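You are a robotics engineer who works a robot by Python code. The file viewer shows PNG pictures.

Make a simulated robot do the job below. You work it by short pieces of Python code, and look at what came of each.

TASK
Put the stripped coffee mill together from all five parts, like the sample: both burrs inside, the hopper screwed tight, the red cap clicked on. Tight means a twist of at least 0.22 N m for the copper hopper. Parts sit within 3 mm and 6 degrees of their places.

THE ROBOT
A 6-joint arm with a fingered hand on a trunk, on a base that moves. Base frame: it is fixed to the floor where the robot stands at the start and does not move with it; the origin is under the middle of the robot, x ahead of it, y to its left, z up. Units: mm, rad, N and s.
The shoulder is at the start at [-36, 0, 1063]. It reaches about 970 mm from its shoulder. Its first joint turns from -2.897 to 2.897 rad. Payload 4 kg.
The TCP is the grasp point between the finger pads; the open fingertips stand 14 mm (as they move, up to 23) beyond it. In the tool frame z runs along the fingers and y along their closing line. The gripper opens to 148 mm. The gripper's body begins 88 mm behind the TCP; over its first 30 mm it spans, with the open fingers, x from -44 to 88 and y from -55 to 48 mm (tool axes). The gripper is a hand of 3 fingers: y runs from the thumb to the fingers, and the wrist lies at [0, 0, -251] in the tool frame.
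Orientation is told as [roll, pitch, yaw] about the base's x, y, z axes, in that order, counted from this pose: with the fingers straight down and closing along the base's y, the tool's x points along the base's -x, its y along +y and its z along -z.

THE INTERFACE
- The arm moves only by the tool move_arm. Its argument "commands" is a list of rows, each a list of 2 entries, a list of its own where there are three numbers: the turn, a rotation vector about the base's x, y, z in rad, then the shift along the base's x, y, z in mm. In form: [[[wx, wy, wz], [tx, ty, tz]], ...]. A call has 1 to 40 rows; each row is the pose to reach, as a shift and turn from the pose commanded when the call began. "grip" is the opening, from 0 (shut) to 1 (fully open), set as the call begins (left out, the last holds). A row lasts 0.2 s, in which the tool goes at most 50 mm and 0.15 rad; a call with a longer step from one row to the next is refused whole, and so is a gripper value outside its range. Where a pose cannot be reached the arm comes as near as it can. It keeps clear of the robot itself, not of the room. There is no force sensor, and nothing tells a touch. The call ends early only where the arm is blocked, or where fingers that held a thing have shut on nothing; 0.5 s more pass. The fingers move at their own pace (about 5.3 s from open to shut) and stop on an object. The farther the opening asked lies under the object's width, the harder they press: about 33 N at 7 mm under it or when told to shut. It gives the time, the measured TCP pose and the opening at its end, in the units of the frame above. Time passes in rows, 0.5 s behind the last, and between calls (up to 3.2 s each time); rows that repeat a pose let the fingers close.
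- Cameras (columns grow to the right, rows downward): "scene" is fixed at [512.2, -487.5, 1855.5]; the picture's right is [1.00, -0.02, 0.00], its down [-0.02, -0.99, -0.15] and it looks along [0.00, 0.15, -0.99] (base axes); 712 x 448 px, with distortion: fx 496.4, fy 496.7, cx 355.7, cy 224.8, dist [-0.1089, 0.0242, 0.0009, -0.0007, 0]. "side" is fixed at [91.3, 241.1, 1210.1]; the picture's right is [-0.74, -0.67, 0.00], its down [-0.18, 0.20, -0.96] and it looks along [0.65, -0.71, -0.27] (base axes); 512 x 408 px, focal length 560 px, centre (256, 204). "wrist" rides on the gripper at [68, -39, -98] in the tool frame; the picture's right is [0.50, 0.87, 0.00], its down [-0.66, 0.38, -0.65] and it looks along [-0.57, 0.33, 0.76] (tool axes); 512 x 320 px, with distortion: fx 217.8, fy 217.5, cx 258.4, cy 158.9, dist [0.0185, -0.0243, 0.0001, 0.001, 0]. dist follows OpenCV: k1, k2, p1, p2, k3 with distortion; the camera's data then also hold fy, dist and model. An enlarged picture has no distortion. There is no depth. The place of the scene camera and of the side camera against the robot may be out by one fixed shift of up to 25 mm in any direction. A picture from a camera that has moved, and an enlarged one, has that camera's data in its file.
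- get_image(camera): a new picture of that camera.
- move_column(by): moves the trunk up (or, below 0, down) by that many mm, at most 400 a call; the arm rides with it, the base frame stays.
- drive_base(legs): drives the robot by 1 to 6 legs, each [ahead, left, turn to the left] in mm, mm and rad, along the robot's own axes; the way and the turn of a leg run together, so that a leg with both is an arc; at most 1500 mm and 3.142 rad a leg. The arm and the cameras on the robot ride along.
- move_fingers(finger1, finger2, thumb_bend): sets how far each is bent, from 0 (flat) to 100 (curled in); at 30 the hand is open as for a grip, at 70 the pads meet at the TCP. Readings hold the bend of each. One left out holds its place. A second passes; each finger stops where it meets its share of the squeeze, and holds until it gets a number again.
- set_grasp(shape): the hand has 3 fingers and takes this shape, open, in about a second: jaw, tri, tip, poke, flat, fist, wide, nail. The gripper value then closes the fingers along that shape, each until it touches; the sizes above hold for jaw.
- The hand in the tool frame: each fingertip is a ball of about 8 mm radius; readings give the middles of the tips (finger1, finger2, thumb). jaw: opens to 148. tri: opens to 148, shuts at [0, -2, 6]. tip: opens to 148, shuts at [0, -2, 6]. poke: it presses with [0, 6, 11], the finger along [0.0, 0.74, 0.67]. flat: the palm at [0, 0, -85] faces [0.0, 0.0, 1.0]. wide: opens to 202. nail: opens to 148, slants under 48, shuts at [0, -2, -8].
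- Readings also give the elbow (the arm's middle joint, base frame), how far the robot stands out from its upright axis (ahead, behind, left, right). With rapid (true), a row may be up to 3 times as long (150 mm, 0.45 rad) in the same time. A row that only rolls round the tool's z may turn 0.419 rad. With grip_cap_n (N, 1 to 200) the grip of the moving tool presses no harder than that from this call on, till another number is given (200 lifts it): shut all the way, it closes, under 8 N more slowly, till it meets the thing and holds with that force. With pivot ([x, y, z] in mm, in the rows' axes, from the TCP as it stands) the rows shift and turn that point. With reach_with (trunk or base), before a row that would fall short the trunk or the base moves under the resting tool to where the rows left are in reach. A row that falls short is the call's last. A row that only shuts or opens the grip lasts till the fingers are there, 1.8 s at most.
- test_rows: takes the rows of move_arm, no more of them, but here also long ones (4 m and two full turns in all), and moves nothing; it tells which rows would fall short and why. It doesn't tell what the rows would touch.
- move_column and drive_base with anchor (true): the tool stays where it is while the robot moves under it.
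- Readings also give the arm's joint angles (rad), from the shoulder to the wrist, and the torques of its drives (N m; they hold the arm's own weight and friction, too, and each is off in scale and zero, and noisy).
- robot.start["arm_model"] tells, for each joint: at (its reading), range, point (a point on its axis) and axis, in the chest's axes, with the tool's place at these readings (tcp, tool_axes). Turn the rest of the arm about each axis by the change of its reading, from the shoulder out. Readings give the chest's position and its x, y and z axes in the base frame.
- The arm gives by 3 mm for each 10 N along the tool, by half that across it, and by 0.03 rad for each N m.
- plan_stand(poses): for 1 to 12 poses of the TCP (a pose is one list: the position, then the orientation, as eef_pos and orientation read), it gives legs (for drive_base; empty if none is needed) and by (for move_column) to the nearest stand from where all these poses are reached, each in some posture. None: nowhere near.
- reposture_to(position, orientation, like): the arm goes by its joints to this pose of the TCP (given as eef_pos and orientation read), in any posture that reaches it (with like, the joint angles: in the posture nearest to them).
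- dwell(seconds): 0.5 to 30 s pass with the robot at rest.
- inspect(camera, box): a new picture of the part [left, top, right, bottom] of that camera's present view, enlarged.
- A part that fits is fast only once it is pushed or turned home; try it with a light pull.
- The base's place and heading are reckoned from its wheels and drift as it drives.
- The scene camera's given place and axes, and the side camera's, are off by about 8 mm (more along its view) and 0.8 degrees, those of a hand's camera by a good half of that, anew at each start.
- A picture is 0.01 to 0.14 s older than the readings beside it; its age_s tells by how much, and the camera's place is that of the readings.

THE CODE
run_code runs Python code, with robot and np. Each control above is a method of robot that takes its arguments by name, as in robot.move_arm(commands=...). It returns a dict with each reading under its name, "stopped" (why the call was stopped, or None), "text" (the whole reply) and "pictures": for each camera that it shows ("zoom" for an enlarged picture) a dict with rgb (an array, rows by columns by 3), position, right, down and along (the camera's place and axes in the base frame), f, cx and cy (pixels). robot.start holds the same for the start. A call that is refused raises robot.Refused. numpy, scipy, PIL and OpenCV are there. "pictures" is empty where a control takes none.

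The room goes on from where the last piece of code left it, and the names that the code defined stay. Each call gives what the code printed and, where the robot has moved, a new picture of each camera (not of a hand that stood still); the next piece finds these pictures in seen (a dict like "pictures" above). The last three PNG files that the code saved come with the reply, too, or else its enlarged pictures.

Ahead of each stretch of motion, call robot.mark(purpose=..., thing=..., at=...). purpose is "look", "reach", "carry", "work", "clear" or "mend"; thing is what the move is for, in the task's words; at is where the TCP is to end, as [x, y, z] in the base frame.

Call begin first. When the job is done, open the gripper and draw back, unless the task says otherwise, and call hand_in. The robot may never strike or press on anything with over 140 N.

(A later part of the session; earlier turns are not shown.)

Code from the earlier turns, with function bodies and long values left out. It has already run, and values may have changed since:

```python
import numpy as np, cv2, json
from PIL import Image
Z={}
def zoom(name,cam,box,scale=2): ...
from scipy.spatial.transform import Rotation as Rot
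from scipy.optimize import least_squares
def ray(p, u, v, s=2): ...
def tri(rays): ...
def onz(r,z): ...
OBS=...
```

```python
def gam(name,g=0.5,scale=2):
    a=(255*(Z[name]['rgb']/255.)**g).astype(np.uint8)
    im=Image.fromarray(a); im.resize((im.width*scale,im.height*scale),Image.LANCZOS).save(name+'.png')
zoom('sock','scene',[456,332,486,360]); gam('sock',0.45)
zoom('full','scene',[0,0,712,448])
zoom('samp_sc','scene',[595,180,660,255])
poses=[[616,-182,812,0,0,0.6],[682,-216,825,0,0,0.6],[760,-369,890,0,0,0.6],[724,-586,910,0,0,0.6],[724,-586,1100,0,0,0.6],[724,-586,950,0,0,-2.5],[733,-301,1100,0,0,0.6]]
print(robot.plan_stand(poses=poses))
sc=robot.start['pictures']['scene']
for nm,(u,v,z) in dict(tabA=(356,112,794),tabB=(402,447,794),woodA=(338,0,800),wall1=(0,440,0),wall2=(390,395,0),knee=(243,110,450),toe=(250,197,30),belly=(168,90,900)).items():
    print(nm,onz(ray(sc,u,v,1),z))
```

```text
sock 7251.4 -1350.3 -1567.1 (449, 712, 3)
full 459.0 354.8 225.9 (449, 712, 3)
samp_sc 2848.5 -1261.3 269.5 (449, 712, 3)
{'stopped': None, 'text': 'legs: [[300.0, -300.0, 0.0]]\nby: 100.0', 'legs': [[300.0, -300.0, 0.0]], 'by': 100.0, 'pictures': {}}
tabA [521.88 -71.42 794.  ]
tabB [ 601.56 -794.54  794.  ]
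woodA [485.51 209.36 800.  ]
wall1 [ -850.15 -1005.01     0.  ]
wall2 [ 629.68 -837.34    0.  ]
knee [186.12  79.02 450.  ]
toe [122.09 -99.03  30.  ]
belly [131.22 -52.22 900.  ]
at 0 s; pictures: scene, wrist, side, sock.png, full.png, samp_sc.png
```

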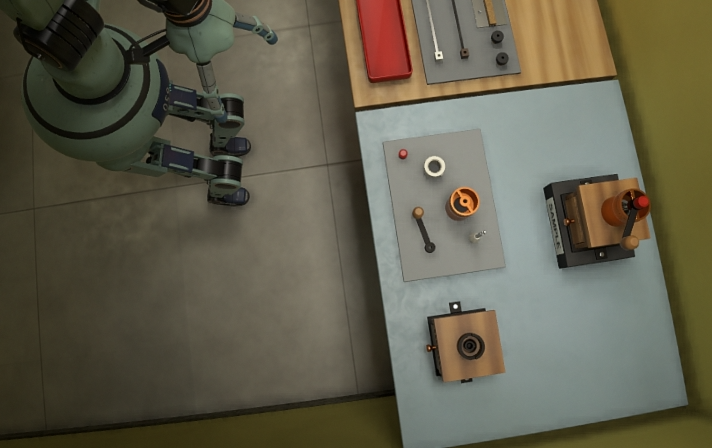

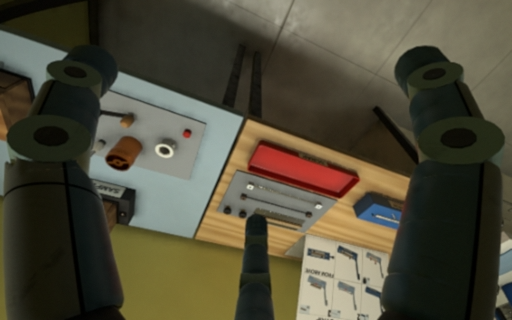

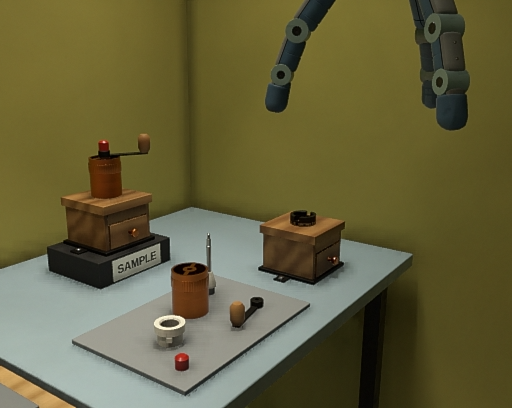

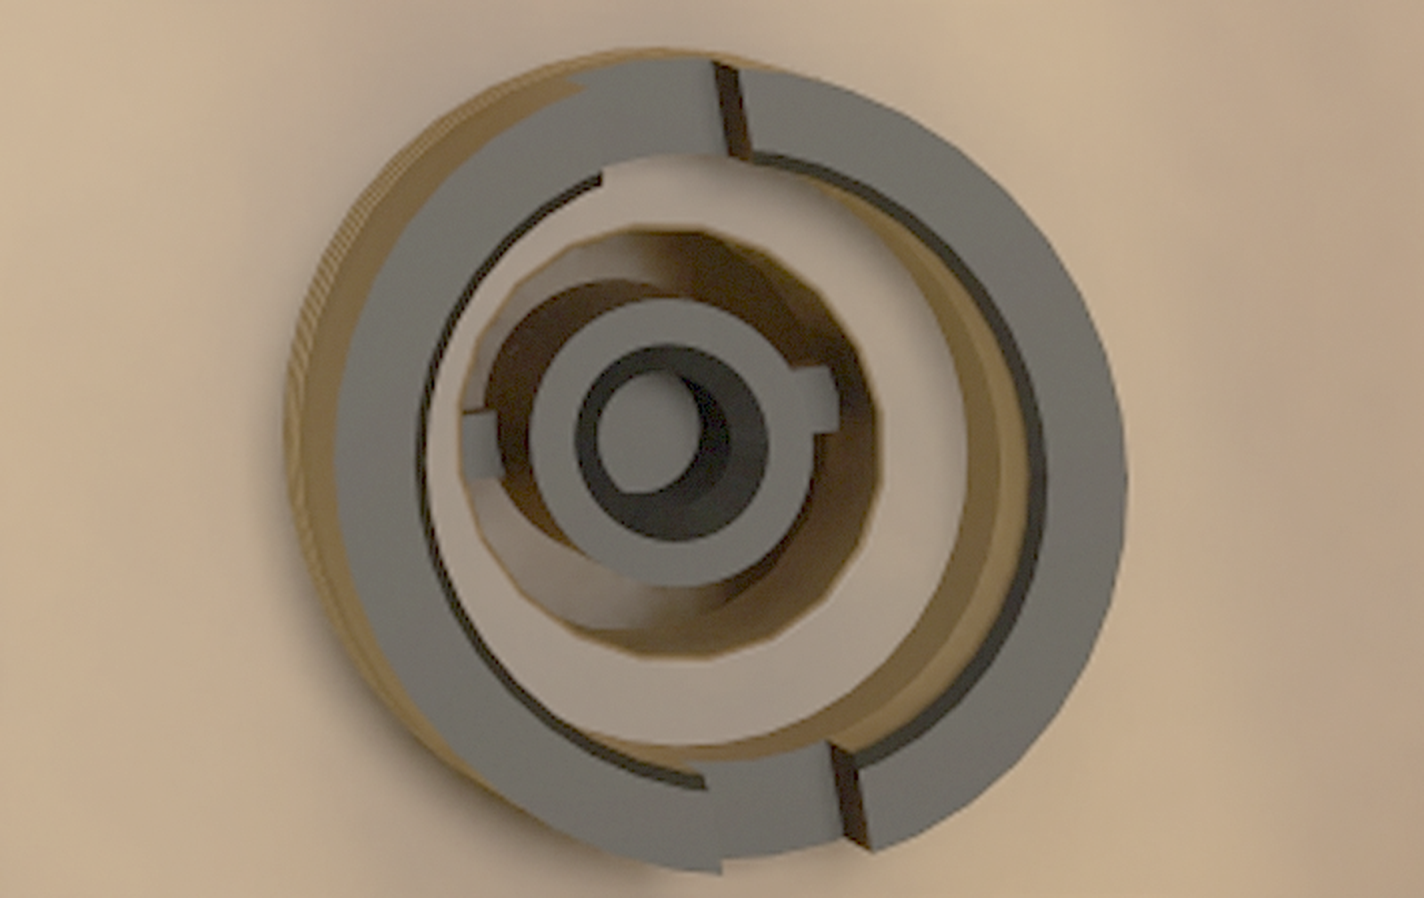

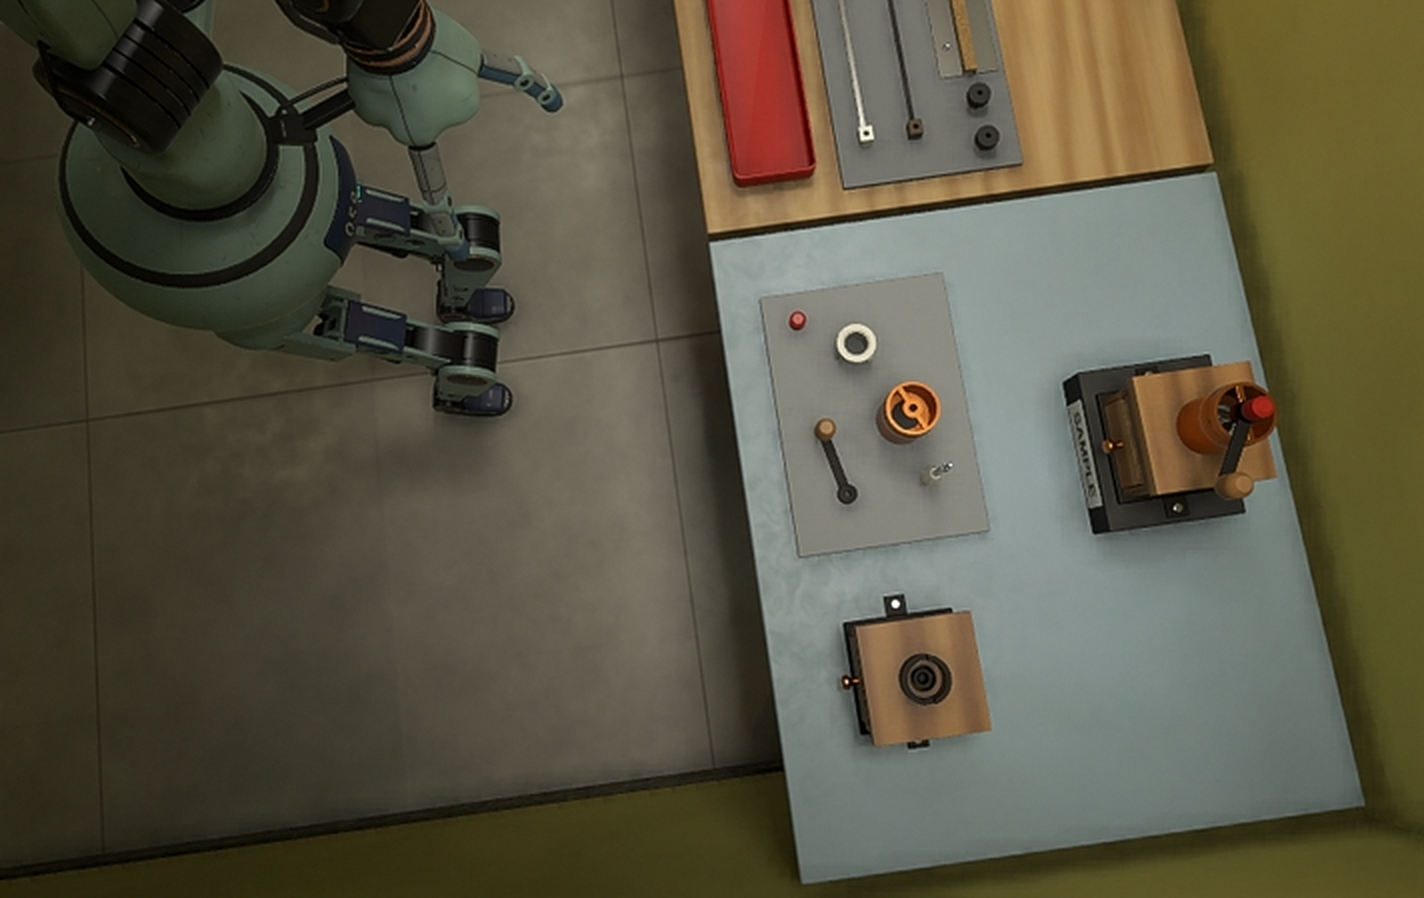

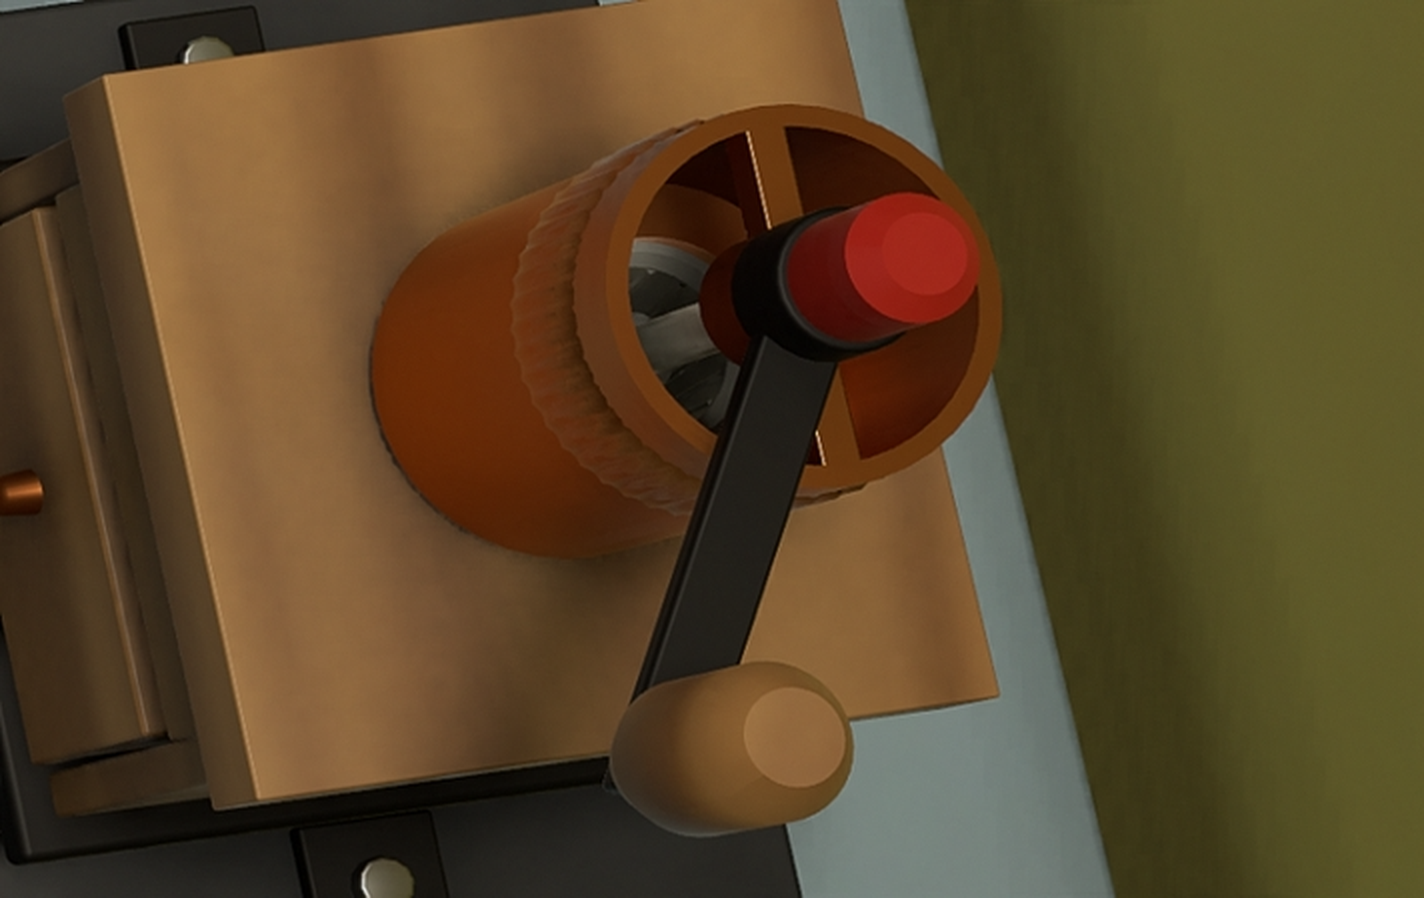

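```python
zoom('rob','scene',[0,0,170,110]); gam('rob',0.6)
AM=robot.start['arm_model']
R0=np.diag([-1.,1,-1])
def Rtool(o): return Rot.from_euler('xyz',o).as_matrix()@R0
def fk(q,chest_p,chest_ax):
    p=np.array(AM['tcp'],float); R=np.array(AM['tool_axes']).T
    for i in range(6,-1,-1):
        a=np.array(AM['axis'][i],float)
        if not a.any(): continue
        Q=Rot.from_rotvec(a/np.linalg.norm(a)*(q[i]-AM['at'][i])).as_matrix(); c=np.array(AM['point'][i])
        p=c+Q@(p-c); R=Q@R
    C=np.array(chest_ax).T
    return np.array(chest_p)+C@p, C@R
s=robot.start
print(fk(s['joint angles'],s['chest position'],s['chest axes']))
def ik(p,o,cp,ca,q0):
    idx=[0,1,3,4,5,6]
    def f(x):
        q=np.zeros(7);q[idx]=x;P,R=fk(q,cp,ca)
        return np.r_[P-p,300*Rot.from_matrix(R@Rtool(o).T).as_rotvec()]
    r=least_squares(f,np.array(q0)[idx]);return r.x,r.cost
for st in ([240,-400],[260,-430],[220,-450]):
    cp=np.array(s['chest position'])+[*st,0]
    print(st)
    for P in poses: print(P,*ik(np.array(P[:3]),P[3:],cp,s['chest axes'],s['joint angles']))
```

```text
rob 1772.3 1379.5 867.5 (449, 712, 3)
(array([ 313.6, -145.4, 1179.1]), array([[-1.,  0.,  0.],
       [ 0.,  1., -0.],
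       [-0., -0., -1.]]))
[240, -400]
[616, -182, 812, 0, 0, 0.6] [-0.49  0.49  1.95 -0.16  0.55 -1.55] 5.834258698811299e-26
[682, -216, 825, 0, 0, 0.6] [-0.38  0.54  1.78 -0.1   0.66 -1.72] 2.0644797354737045e-26
[760, -369, 890, 0, 0, 0.6] [-0.06  0.51  1.58 -0.01  0.89 -2.1 ] 1.9969510570717686e-23
[724, -586, 910, 0, 0, 0.6] [ 0.36  0.48  1.58  0.08  0.92 -2.57] 1.2470043204826488e-22
[724, -586, 1100, 0, 0, 0.6] [ 0.38  0.31  1.28  0.07  1.38 -2.56] 1.5791190279530946e-26
[724, -586, 950, 0, 0, -2.5] [0.36 0.43 1.55 0.07 1.01 0.53] 1.792273898120076e-24
[733, -301, 1100, 0, 0, 0.6] [-0.21  0.26  1.35 -0.04  1.36 -1.96] 7.558230077984645e-28
[260, -430]
[616, -182, 812, 0, 0, 0.6] [-0.57  0.5   1.96 -0.18  0.54 -1.45] 9.144514217200796e-27
[682, -216, 825, 0, 0, 0.6] [-0.45  0.53  1.81 -0.12  0.65 -1.63] 7.928578862727751e-26
[760, -369, 890, 0, 0, 0.6] [-0.12  0.47  1.65 -0.03  0.85 -2.04] 5.081640755699732e-26
[724, -586, 910, 0, 0, 0.6] [ 0.32  0.41  1.7   0.07  0.87 -2.53] 1.0968031190984778e-26
[724, -586, 1100, 0, 0, 0.6] [ 0.34  0.23  1.41  0.06  1.34 -2.52] 3.485265105588347e-26
[724, -586, 950, 0, 0, -2.5] [0.32 0.35 1.66 0.07 0.96 0.58] 6.551382069434616e-25
[733, -301, 1100, 0, 0, 0.6] [-0.28  0.23  1.41 -0.05  1.34 -1.88] 1.4956682263327656e-26
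[220, -450]
[616, -182, 812, 0, 0, 0.6] [-0.56  0.57  1.8  -0.16  0.63 -1.49] 4.223294304343605e-26
[682, -216, 825, 0, 0, 0.6] [-0.45  0.62  1.63 -0.11  0.75 -1.65] 1.6664185672296562e-26
[760, -369, 890, 0, 0, 0.6] [-0.15  0.57  1.46 -0.03  0.94 -2.01] 1.1000115931600622e-26
[724, -586, 910, 0, 0, 0.6] [ 0.26  0.48  1.56  0.05  0.93 -2.46] 4.116386637410004e-26
[724, -586, 1100, 0, 0, 0.6] [ 0.27  0.32  1.26  0.05  1.39 -2.45] 5.221337624168332e-25
[724, -586, 950, 0, 0, -2.5] [0.26 0.43 1.53 0.05 1.02 0.64] 7.639465054411495e-27
[733, -301, 1100, 0, 0, 0.6] [-0.3   0.36  1.2  -0.05  1.41 -1.87] 1.7958899998425817e-23
at 0 s; pictures: rob.png
```

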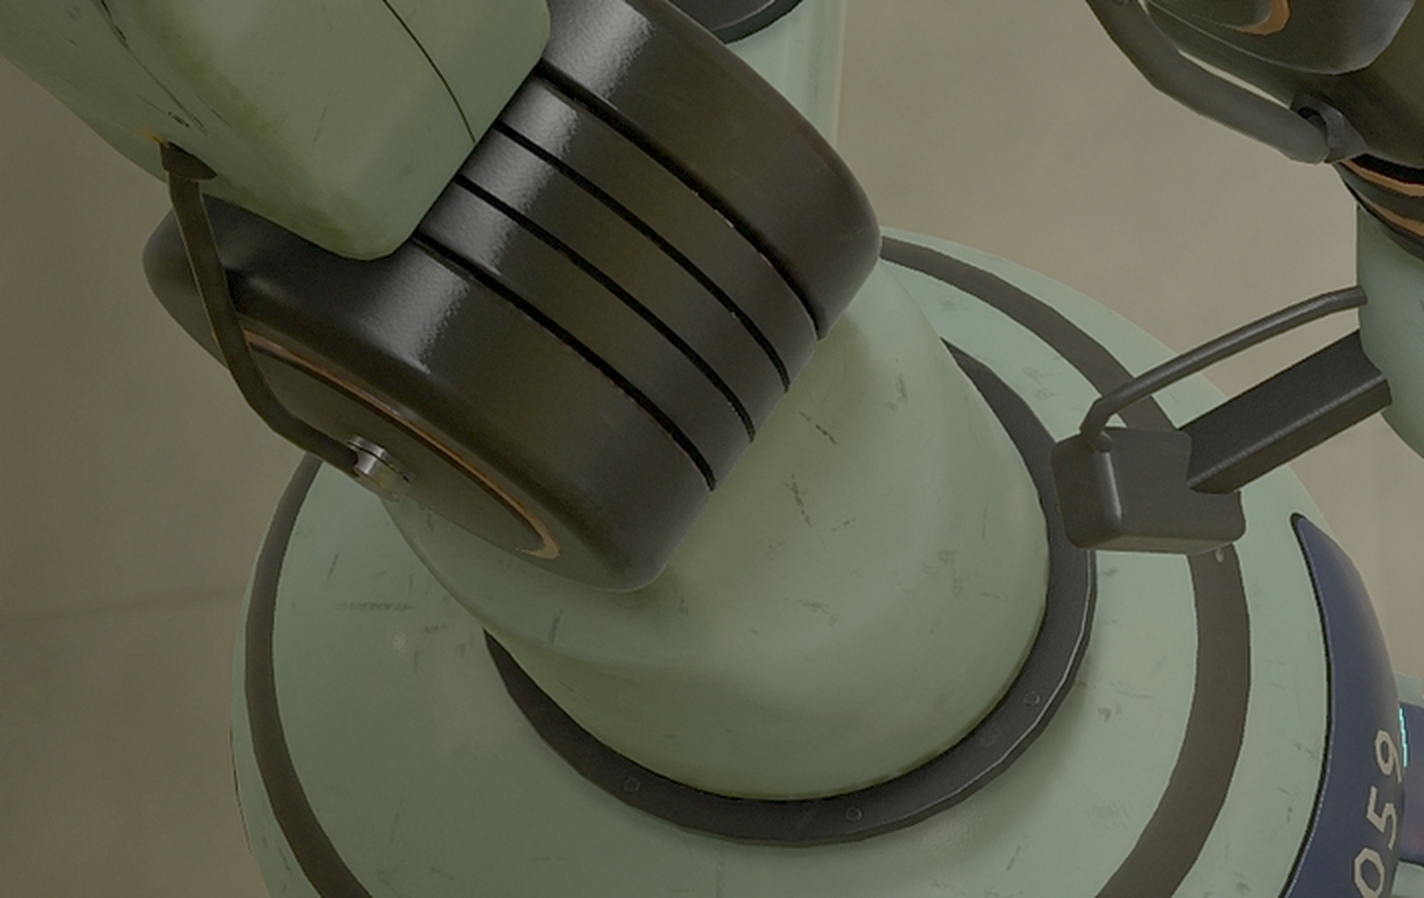

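```python
zoom('box_sd','side',[250,200,355,290])
zoom('box_sc','scene',[420,298,515,388])
zoom('stand_sd','side',[195,265,230,300]); gam('stand_sd',0.6)
```

```text
box_sd 2540.9 45.2 18.1 (408, 512, 3)
box_sc 2387.6 -191.5 -353.2 (449, 712, 3)
stand_sd 6533.7 763.1 -711.1 (408, 512, 3)
at 0 s; pictures: box_sd.png, box_sc.png, stand_sd.png
```

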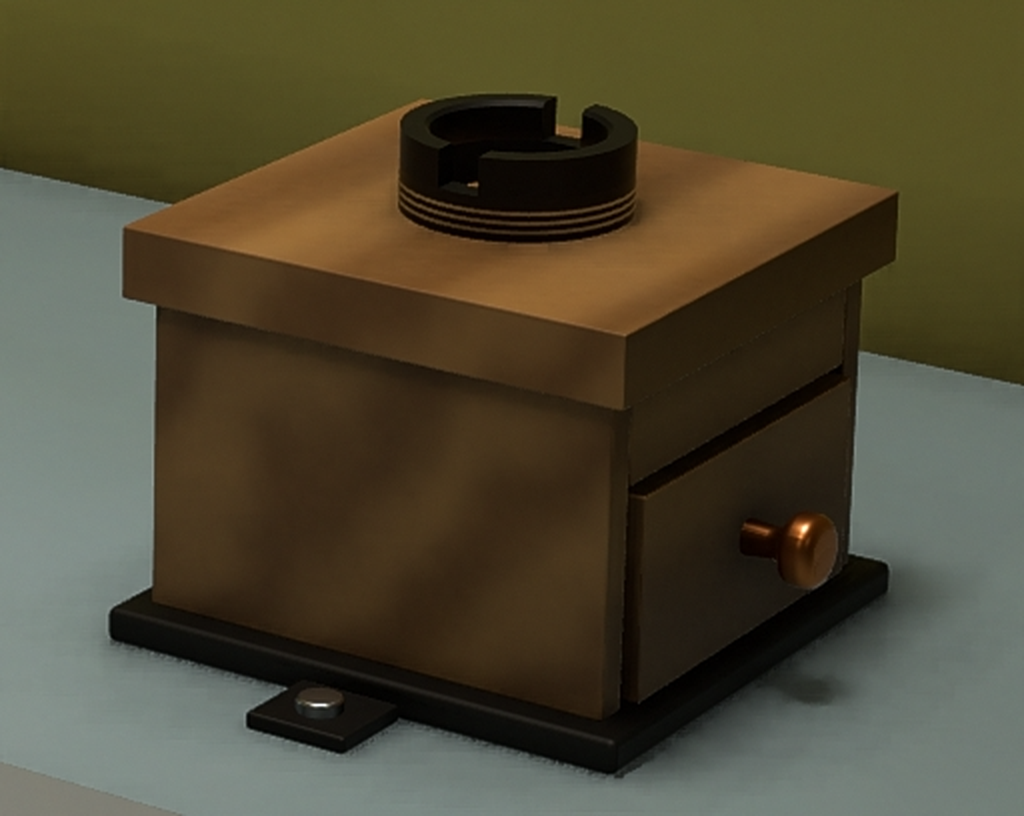

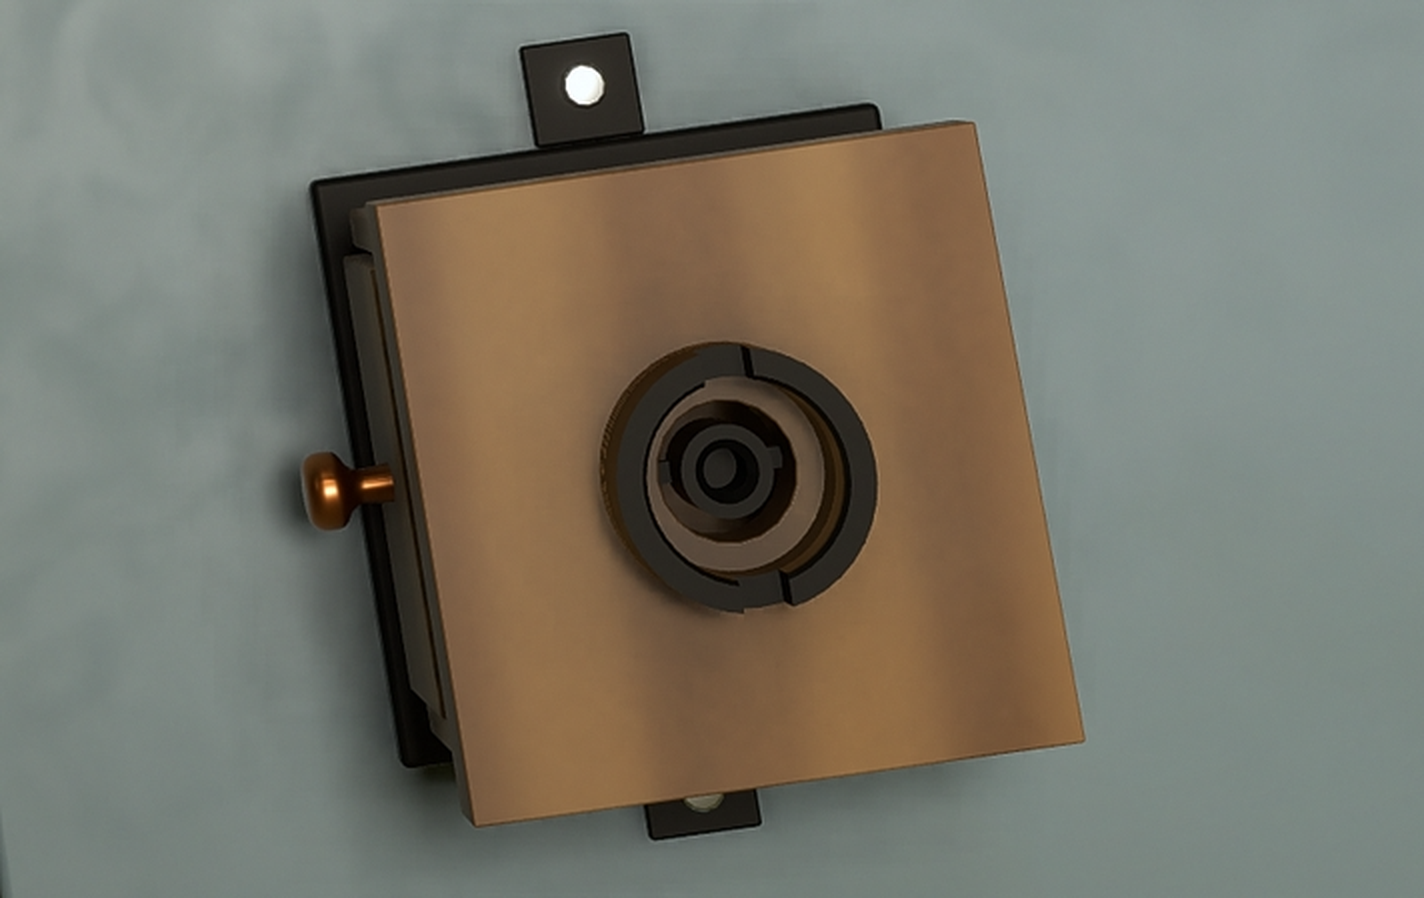

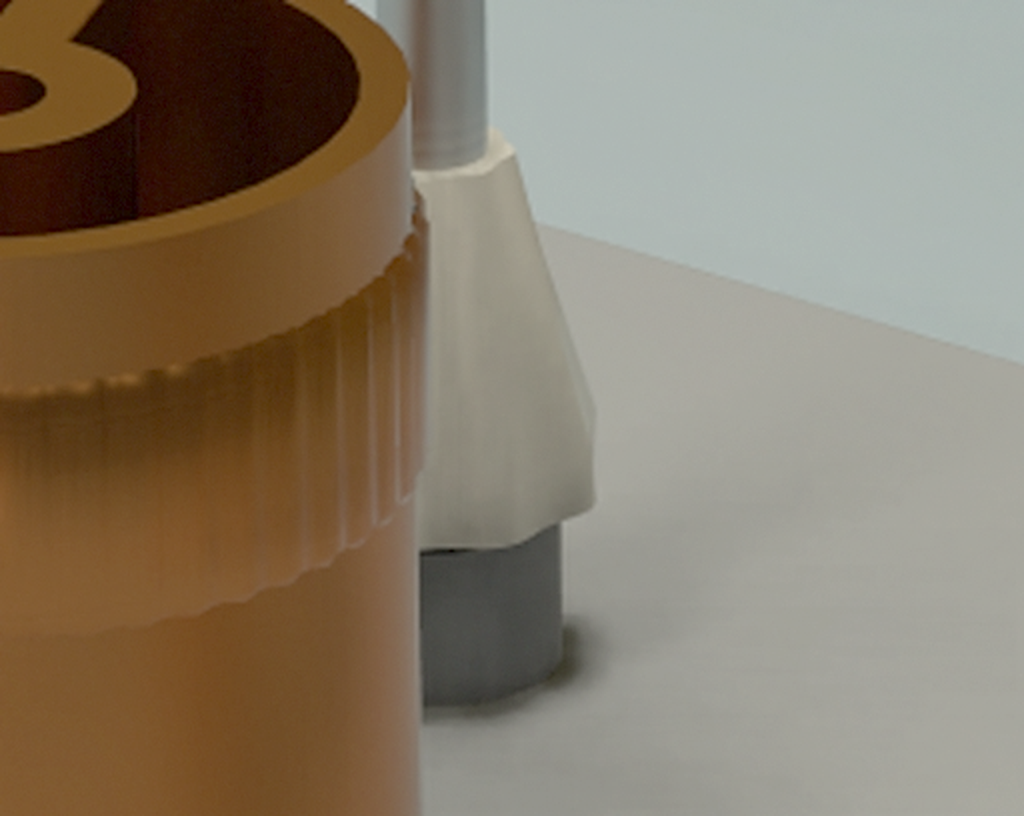

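```python
def show(r):
    for k in ('stopped','clock','eef_pos','orientation','width','bend','fingertips','joint angles','joint torques','robot x, y, heading','chest position'):
        print(k,r.get(k))
robot.mark(purpose='reach',thing='cone burr',at=[553,-555,1179])
last=robot.drive_base(legs=[[240,-410,0]])
print(last['text'])
for c,p in last['pictures'].items(): print(c,p['position'],p['along'])
```

```text
clock: 4.0
eef_pos: [548.8, -560.6, 1177.5]
orientation: [-0.001, 0.0, -0.007]
width: 147.8
shape: jaw
bend: [30.0, 30.0, 30.0]
fingertips: [[70.4, 40.5, 6.4], [-71.0, 40.8, 7.0], [0.1, -82.5, 6.4]]
joint angles: [0.476, -0.176, 0.0, 1.724, 0.08, 1.44, -2.051]
joint torques: [0.22, -8.53, 0.48, -7.5, -0.08, 0.13, 0.21]
elbow: [239.5, -399.5, 1435.5]
trunk travel left (down, up): [-215.0, 102.0]
robot x, y, heading: [236.6, -412.4, -0.003]
stands out: [397.0, 305.0, 362.0, 260.0]
chest position: [170.3, -412.6, 1068.7]
chest axes: [[0.9847, -0.0071, -0.174], [0.0073, 1.0, 0.0007], [0.174, -0.0019, 0.9847]]
at 4 s; pictures: scene, wrist, side
```

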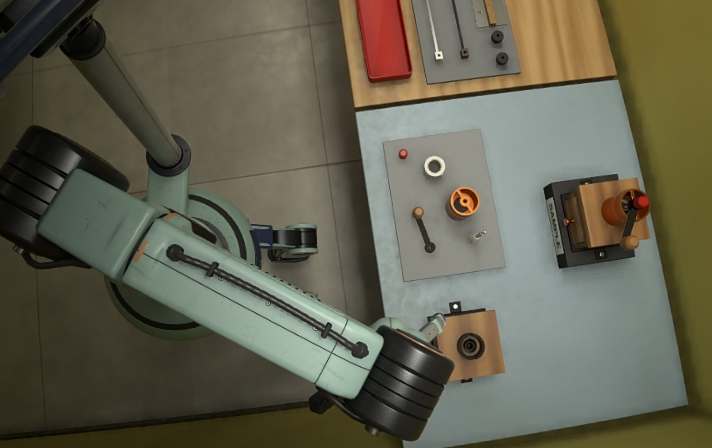

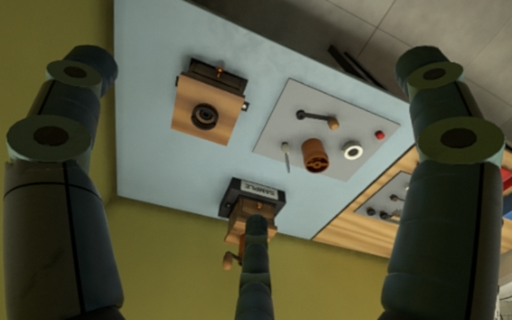

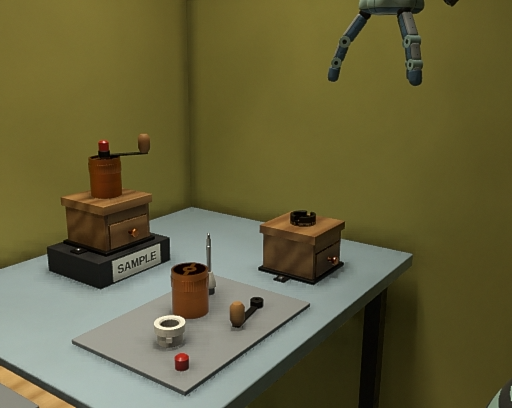

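```python
ST={}
_zoom=zoom
def zoom(name,cam,box,scale=2,g=None):
    p=_zoom(name,cam,box,scale); p['cam']=cam; ST[name]=last
    if g: gam(name,g,scale)
    return p
for n,p in Z.items():
    p['cam']='scene' if p['position'][2]>1800 else ('side' if abs(p['position'][1]-241.1)<1 else 'wrist'); ST[n]=robot.start
zoom('w1_box','wrist',[160,52,260,150])
zoom('w1_mat','wrist',[270,100,395,182])
zoom('h1_sd','side',[320,0,440,95])
print(Z['w1_box']['position'],Z['w1_box']['along'])
```

```text
w1_box 712.1 413.8 349.1 (320, 512, 3)
w1_mat 850.2 -31.9 229.7 (320, 512, 3)
h1_sd 2391.4 -273.1 870.4 (408, 512, 3)
[ 481.5 -599.6 1275.5] [ 0.57  0.32 -0.76]
at 4 s; pictures: w1_box.png, w1_mat.png, h1_sd.png
```

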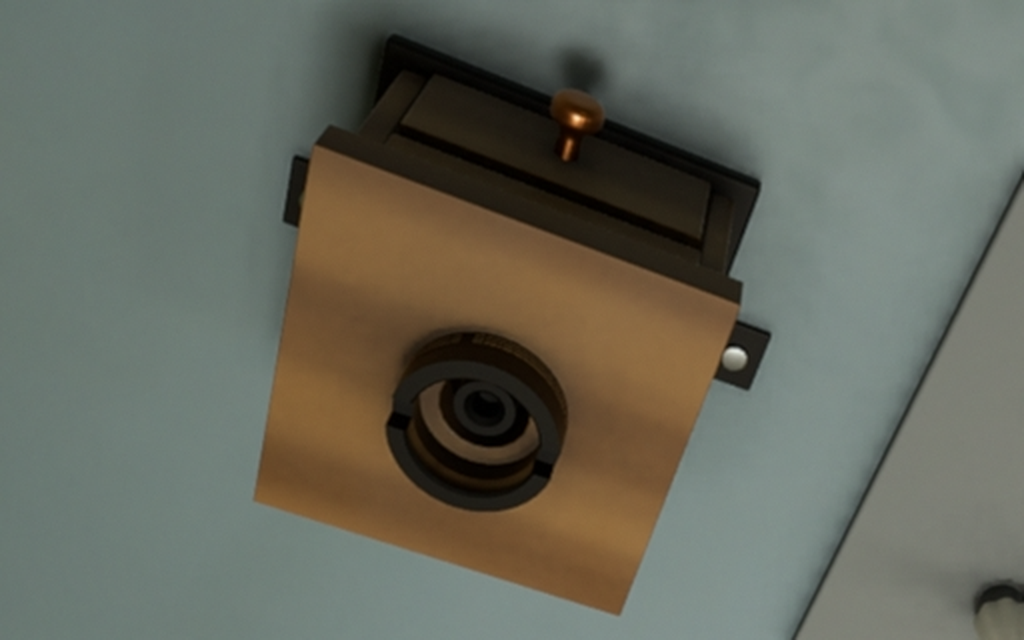

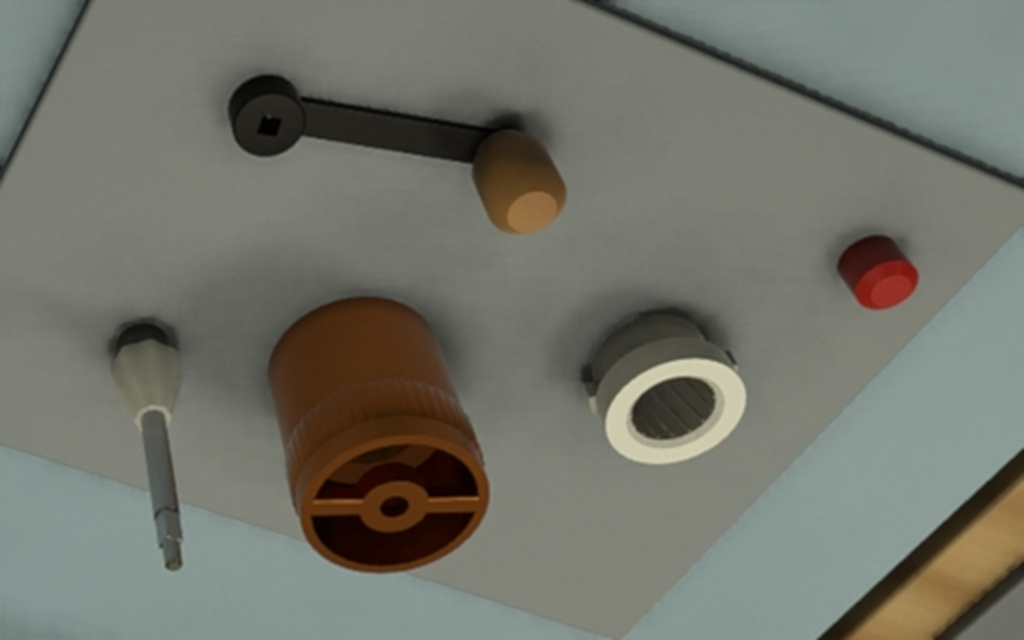

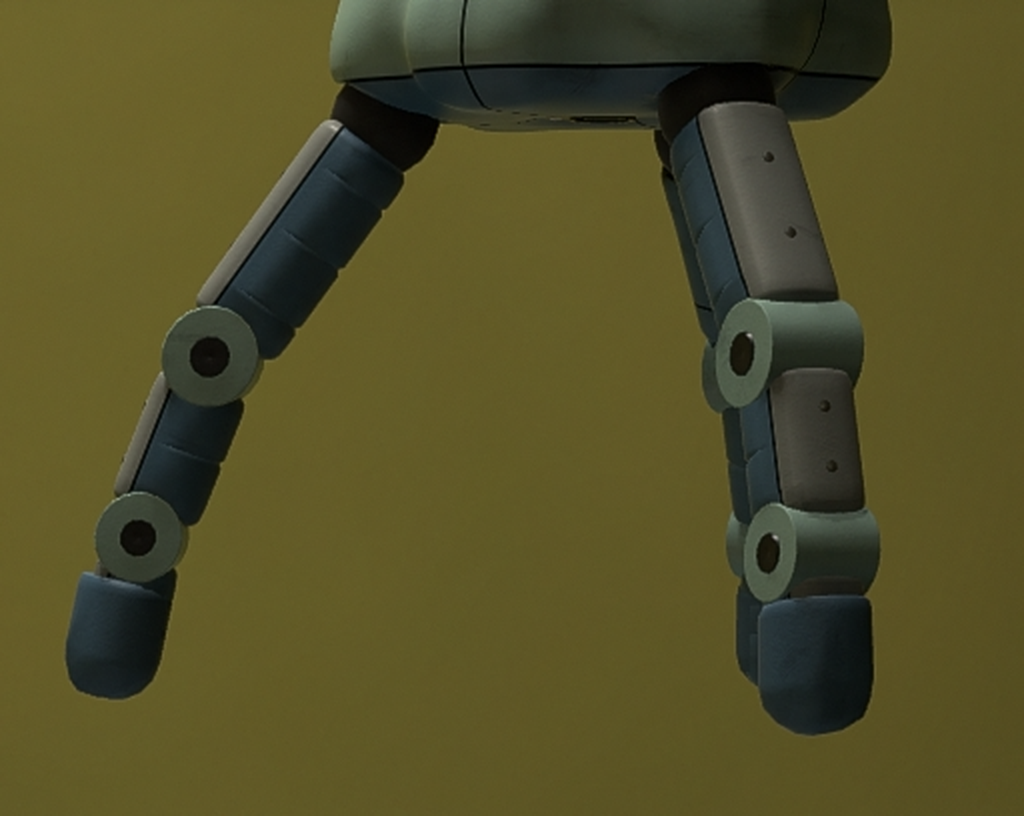

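```python
np.set_printoptions(precision=4,suppress=True,linewidth=160)
g=robot.get_image(camera='wrist'); print(g.keys(),g['text'])
for p in (Z['w0'],robot.start['pictures']['wrist'],seen['wrist'],g['pictures']['wrist'],Z['w1_box']):
    print(p['position'],p['right'],p['down'],p['along'])
print(last['pictures'].keys())
print(robot.test_rows(commands=[[[0,0,0.6],[210,190,-200]]]))
```

```text
dict_keys(['stopped', 'text', 'taken', 'pictures']) taken
[ 246.2 -185.7 1274.5] [-0.5     0.866  -0.0009] [0.6545 0.3787 0.6544] [ 0.567   0.3266 -0.7562]
[ 246.2 -185.7 1274.5] [-0.5     0.866  -0.0009] [0.6545 0.3787 0.6544] [ 0.567   0.3266 -0.7562]
[ 481.5 -599.6 1275.5] [-0.4938  0.8696  0.0022] [0.6592 0.3727 0.6532] [ 0.5672  0.324  -0.7572]
[ 481.5 -599.6 1275.5] [-0.4938  0.8696  0.0022] [0.6592 0.3727 0.6532] [ 0.5672  0.324  -0.7572]
[ 481.5 -599.6 1275.5] [-0.4938  0.8696  0.0022] [0.6592 0.3727 0.6532] [ 0.5672  0.324  -0.7572]
dict_keys([])
{'stopped': None, 'text': 'every row is in reach\nfingertips at the last pose, as now bent (base frame): [[677.0, -376.0, 972.0], [794.0, -296.0, 972.0], [804.0, -438.0, 972.0]]', 'every row is in reach': '', 'fingertips at the last pose, as now bent (base frame)': [[677.0, -376.0, 972.0], [794.0, -296.0, 972.0], [804.0, -438.0, 972.0]], 'pictures': {}}
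at 4 s; pictures: scene, wrist, side
```

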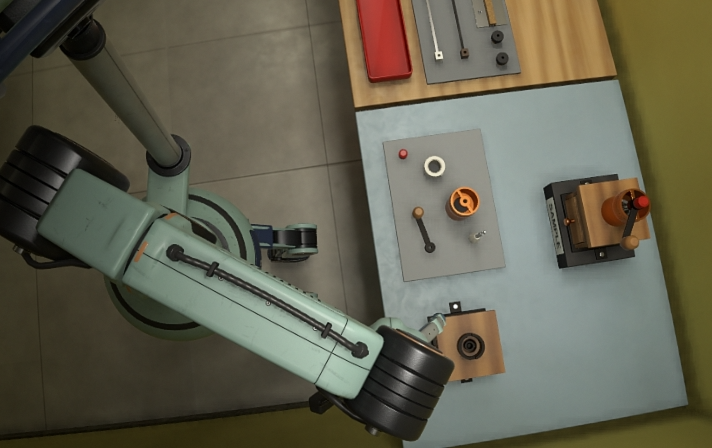

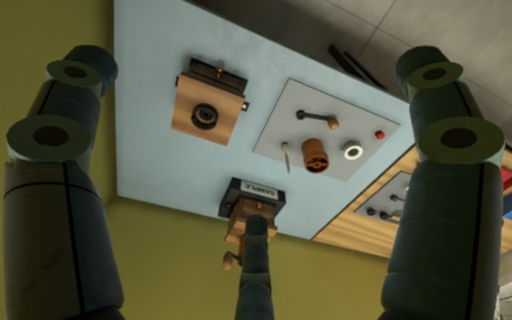

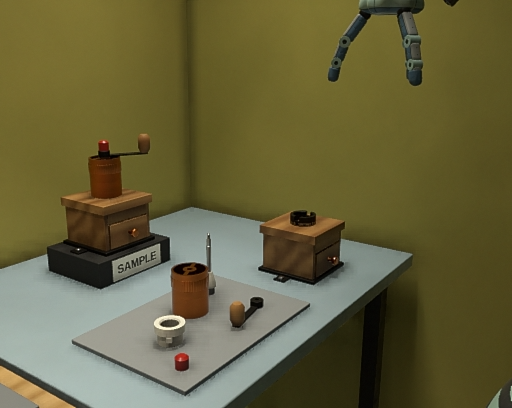

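```python
zoom('w1_th','wrist',[0,35,140,170]);gam('w1_th',0.5)
zoom('w1_f1','wrist',[380,35,512,170]);gam('w1_f1',0.5)
zoom('w1_f2','wrist',[200,170,310,300]);gam('w1_f2',0.5)
```

```text
w1_th 485.8 644.3 294.5 (320, 512, 3)
w1_f1 493.0 -142.0 294.4 (320, 512, 3)
w1_f2 537.2 264.4 -27.5 (320, 512, 3)
at 4 s; pictures: w1_th.png, w1_f1.png, w1_f2.png
```

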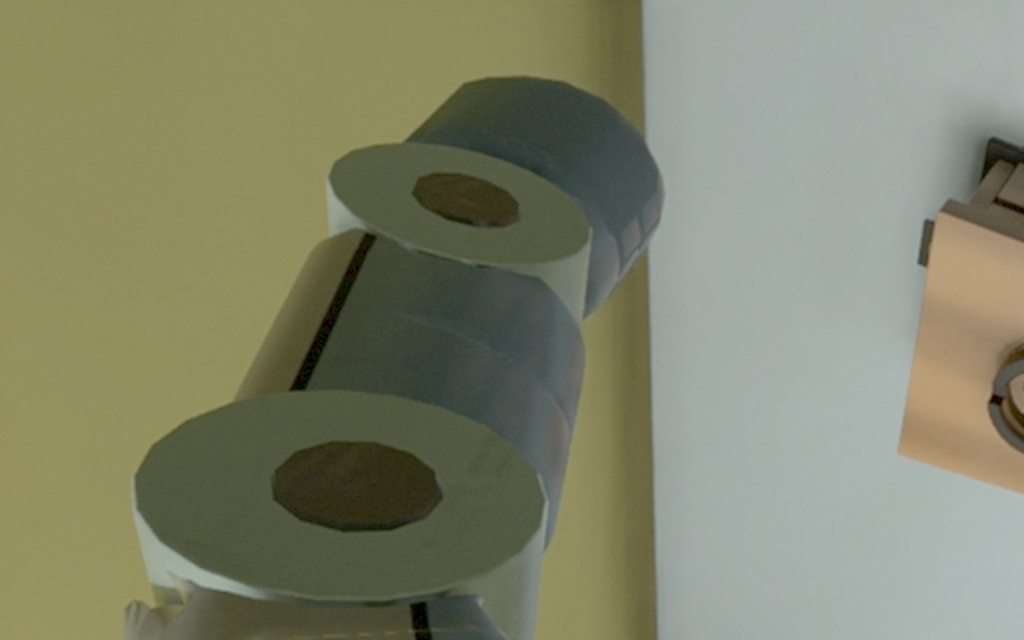

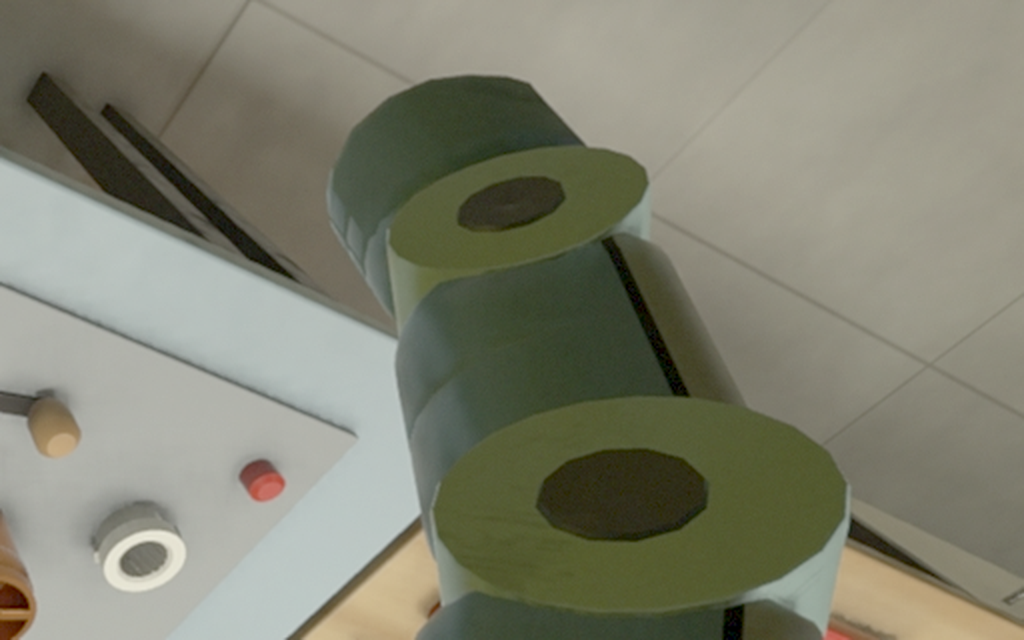

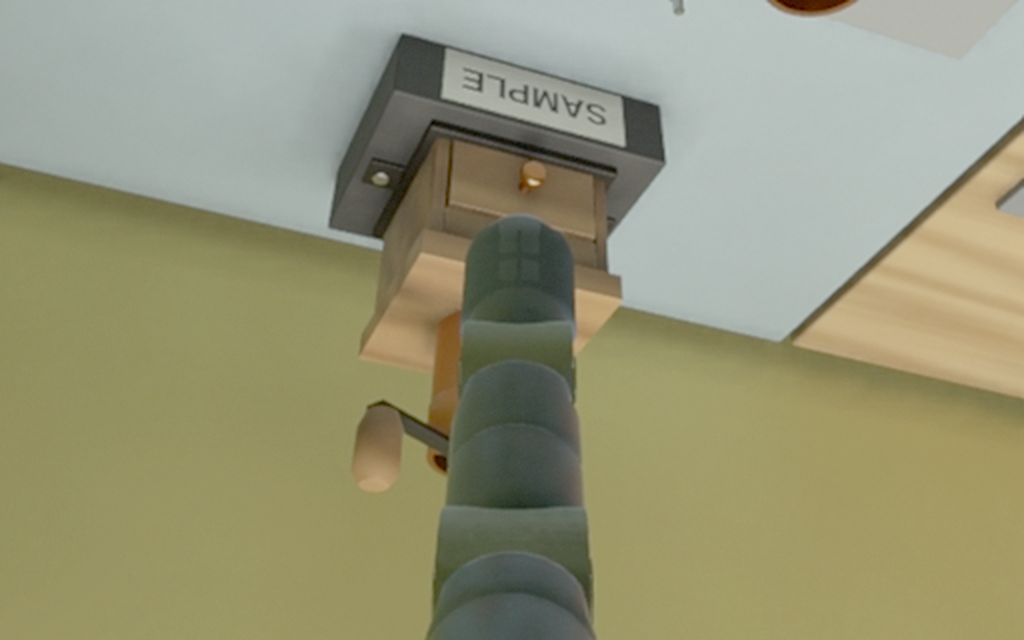

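```python
np.set_printoptions(precision=2,suppress=True,linewidth=160)
def camR(p):
    M=np.array([p['right'],p['down'],p['along']],float).T; U,_,V=np.linalg.svd(M); return U@V
def rv(w): return Rot.from_rotvec(w).as_matrix()
a=np.radians(-30); el=np.arcsin(0.6547)
WR=np.array([[0.5,0.8660254,0],[-np.cos(el)*0.8660254,np.cos(el)*0.5,-np.sin(el)],[-np.sin(el)*0.8660254,np.sin(el)*0.5,np.cos(el)]]).T
WP=np.array([67.8,-39.15,-97.7])
FIX={c:(np.array(robot.start['pictures'][c]['position'],float),camR(robot.start['pictures'][c])) for c in('scene','side')}
WC={0.0:robot.start['pictures']['wrist'],last['clock']:Z['w1_box']}
def meas(st):
    p1=np.array(st['eef_pos']);R1=Rtool(st['orientation'])
    w=WC.get(st['clock'])
    if w is None: return p1,R1
    R2=camR(w)@WR.T; p2=w['position']-R2@WP
    R=rv(0.5*Rot.from_matrix(R2@R1.T).as_rotvec())@R1
    return (p1+p2)/2,R
OBS['cap']+=[('w0',727,264),('w1_mat',889,291)]
OBS['ring']+=[('w0',597,353),('w1_mat',676,411)]
OBS['hop']+=[('w0',328,423),('w1_mat',394,506)]
OBS['knob']+=[('w0',364,204),('w1_mat',532,212)]
OBS['tip']+=[('w1_mat',174,565)]
OBS['hub']+=[('w1_mat',269,125)]
OBS.pop('collar')
OBS['bA']=[('box_sd',626,336),('box_sc',378,206),('w1_box',740,305)]
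OBS['bB']=[('box_sd',123,228),('box_sc',975,123),('w1_box',620,615)]
OBS['bC']=[('box_sd',420,99),('box_sc',1084,741),('w1_box',254,499)]
OBS['bD']=[('box_sd',898,192),('box_sc',477,826),('w1_box',316,144)]
OBS['screw']=[('box_sd',320,697),('box_sc',585,85),('w1_box',734,359)]
OBS['scap']=[('samp_sd',324,143),('samp_sc',925,255)]
OBS['sknob']=[('samp_sd',779,71),('samp_sc',795,737),('w1_f2',374,485)]
# pins: (pic,u,v,finger angle,side,joint)
PINS=[('hand_sd',199,131,150,-1,0),('hand_sd',131,319,150,-1,1),('hand_sd',776,120,30,1,0),('hand_sd',807,350,30,1,1),
('h1_sd',209,356,150,-1,0),('h1_sd',138,538,150,-1,1),('h1_sd',741,354,30,1,0),('h1_sd',767,553,30,1,1),
('hand_sc',828,136,150,1,0),('hand_sc',874,167,150,1,1),('hand_sc',671,386,270,-1,0),('hand_sc',693,457,270,-1,1),
('w1_th',357,484,270,1,0),('w1_th',467,199,270,1,1),('w1_f1',622,493,30,-1,0),('w1_f1',511,203,30,-1,1)]
TIPS=[('hand_sd',115,436,1),('hand_sd',862,497,0),('h1_sd',116,655,1),('h1_sd',816,685,0)]
EXTRA=[]
def proj(p,C,X,s=2):
    q=(np.asarray(X)-C[0])@C[1]
    return np.stack([q[...,0]/q[...,2]*p['f']+p['cx'],q[...,1]/q[...,2]*p['f']+p['cy']],-1)*s
B={}
def tool(st,P=None):
    P=P or B; p,R=meas(st); d=P.get(('s',st['clock']),np.zeros(6))
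    p=p+d[:3];R=rv(d[3:]/1000)@R
    if st['clock']==0: Q=rv([0,0,P['odo'][2]/1000]); p=Q@p+np.r_[P['odo'][:2],0]; R=Q@R
    return p,R
def cam(n,P=None):
    P=P or B; c=Z[n]['cam']; d=P[c]
    if c=='wrist':
        p,R=tool(ST[n],P); return p+R@(WP+d[:3]),R@WR@rv(d[3:]/1000)
    return FIX[c][0]+d[:3],FIX[c][1]@rv(d[3:]/1000)
def cray(n,u,v,s=2):
    o,R=cam(n);p=Z[n];d=R@np.array([(u/s-p['cx'])/p['f'],(v/s-p['cy'])/p['f'],1]);return o,d/np.linalg.norm(d)
def bundle(verbose=True):
    P0={'scene':np.zeros(6),'side':np.zeros(6),'wrist':np.zeros(6),'odo':np.zeros(3),'shift':np.zeros(3),'pin':np.array([65,9,-48,78,9,-15.])}
    pics={o[0] for v in OBS.values() for o in v}|{o[0] for o in PINS+TIPS}
    for n in pics:
        if Z[n]['cam']=='wrist' or n in {o[0] for o in PINS+TIPS}: P0[('s',ST[n]['clock'])]=np.zeros(6)
    for k,o in OBS.items(): P0[k]=tri([ray(Z[n],u,v) for n,u,v in o])[0]
    for e in EXTRA: P0.update(e[0])
    for k in P0:
        if k in B: P0[k]=B[k]
    keys=list(P0); sp=np.cumsum([len(P0[k]) for k in keys])[:-1]
    def res(x,dbg=False):
        P=dict(zip(keys,np.split(x,sp))); C={n:cam(n,P) for n in pics}; r=[]
        for k,o in OBS.items():
            for n,u,v in o:
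                e=proj(Z[n],C[n],P[k])-[u,v]; r+=list(e/1.5)
                if dbg and np.abs(e).max()>2.5: print('  res',k,n,e)
        for n,u,v,an,sg,j in PINS:
            rr,w,z=P['pin'][3*j:3*j+3];an=np.radians(an);p,R=tool(ST[n],P)
            X=p+R@[rr*np.cos(an)-sg*w*np.sin(an),rr*np.sin(an)+sg*w*np.cos(an),z]
            e=proj(Z[n],C[n],X)-[u,v]; r+=list(e/(3 if Z[n]['cam']=='wrist' else 1.5))
            if dbg and np.abs(e).max()>2.5: print('  pin',n,e)
        for n,u,v,i in TIPS:
            p,R=tool(ST[n],P); e=proj(Z[n],C[n],p+R@ST[n]['fingertips'][i])-[u,v]; r+=list(e/6)
            if dbg and np.abs(e).max()>2.5: print('  tip',n,e)
        for c in('scene','side'): r+=list((P[c][:3]-P['shift'])/7)+list(P[c][3:]/10)
        r+=list(P['shift']/15)+list(P['wrist'][:3]/3.5)+list(P['wrist'][3:]/6)+list(P['odo']/10)
        for k in keys:
            if k[0]=='s' and isinstance(k,tuple): r+=list(P[k][:3]/0.6)+list(P[k][3:]/1.2)
        zs=np.array([P[k][2] for k in('bA','bB','bC','bD')]); r+=list((zs-zs.mean())/0.1)
        for e in EXTRA:
            ee=np.ravel(e[1](P)); r+=list(ee)
            if dbg: print('  extra',ee)
        return np.array(r)
    o=least_squares(res,np.concatenate([P0[k] for k in keys]),method='lm')
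    B.update(dict(zip(keys,np.split(o.x,sp))))
    sd=dict(zip(keys,np.split(np.sqrt(np.diag(np.linalg.inv(o.jac.T@o.jac))),sp)))
    print('cost',o.cost,len(o.fun)-len(o.x)); res(o.x,True)
    if verbose:
        for k in keys: print(k,B[k],'+-',sd[k])
    print('mill',np.mean([B[k] for k in('bA','bB','bC','bD')],0))
bundle()
```

```text
cost 24.501024917766085 83
  res cap w0 [-3.29  1.25]
  pin w1_th [-4.07  1.62]
  pin w1_th [6.74 1.22]
  pin w1_f1 [ 2.92 -2.45]
  tip hand_sd [-4.19  1.15]
scene [  9.25  -4.77  -2.1    1.26 -21.75 -12.17] +- [2.27 2.08 3.9  2.27 2.57 2.19]
side [ 3.39 -4.91  1.04  3.32 -5.5  -8.43] +- [3.03 4.66 1.09 1.25 2.22 1.58]
wrist [-3.31  3.75  4.82  2.59 -2.37 -4.81] +- [0.55 0.34 0.76 1.61 2.07 1.39]
odo [-1.53  0.9   1.31] +- [1.86 2.88 2.6 ]
shift [ 5.7  -4.36 -0.48] +- [5.08 5.36 5.08]
pin [ 66.38   9.22 -46.51  78.12   8.56 -14.69] +- [0.41 0.41 0.58 0.47 0.39 0.52]
('s', 4.0) [-0.    0.   -0.39 -0.28  0.09 -0.41] +- [0.6  0.6  0.53 1.11 1.   1.17]
('s', 0.0) [-0.01  0.    0.39 -0.39 -0.83  0.02] +- [0.6  0.6  0.53 1.11 0.97 1.19]
cap [ 605.32 -181.46  825.79] +- [1.25 2.27 2.14]
ring [ 670.16 -214.43  837.45] +- [1.37 2.1  2.08]
hop [ 722.6  -298.67  879.59] +- [1.44 1.7  1.84]
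tip [ 750.8  -365.78  915.54] +- [1.49 1.4  1.66]
hub [ 657.91 -384.58  819.43] +- [1.19 1.36 2.15]
knob [ 632.67 -312.97  845.55] +- [1.14 1.63 2.  ]
bA [ 652.41 -530.15  891.63] +- [1.05 0.94 1.79]
bB [ 770.5  -514.43  891.62] +- [1.59 1.04 1.79]
bC [ 785.99 -632.47  891.63] +- [1.68 1.19 1.8 ]
bD [ 667.96 -648.    891.62] +- [1.13 1.13 1.79]
screw [ 709.48 -507.94  806.11] +- [1.38 1.11 2.26]
scap [ 998.09 -333.57 1047.03] +- [2.74 1.69 1.25]
sknob [ 969.14 -403.29 1054.64] +- [2.55 1.4  1.18]
mill [ 719.21 -581.26  891.63]
at 4 s; pictures: none, as the robot has not moved
```

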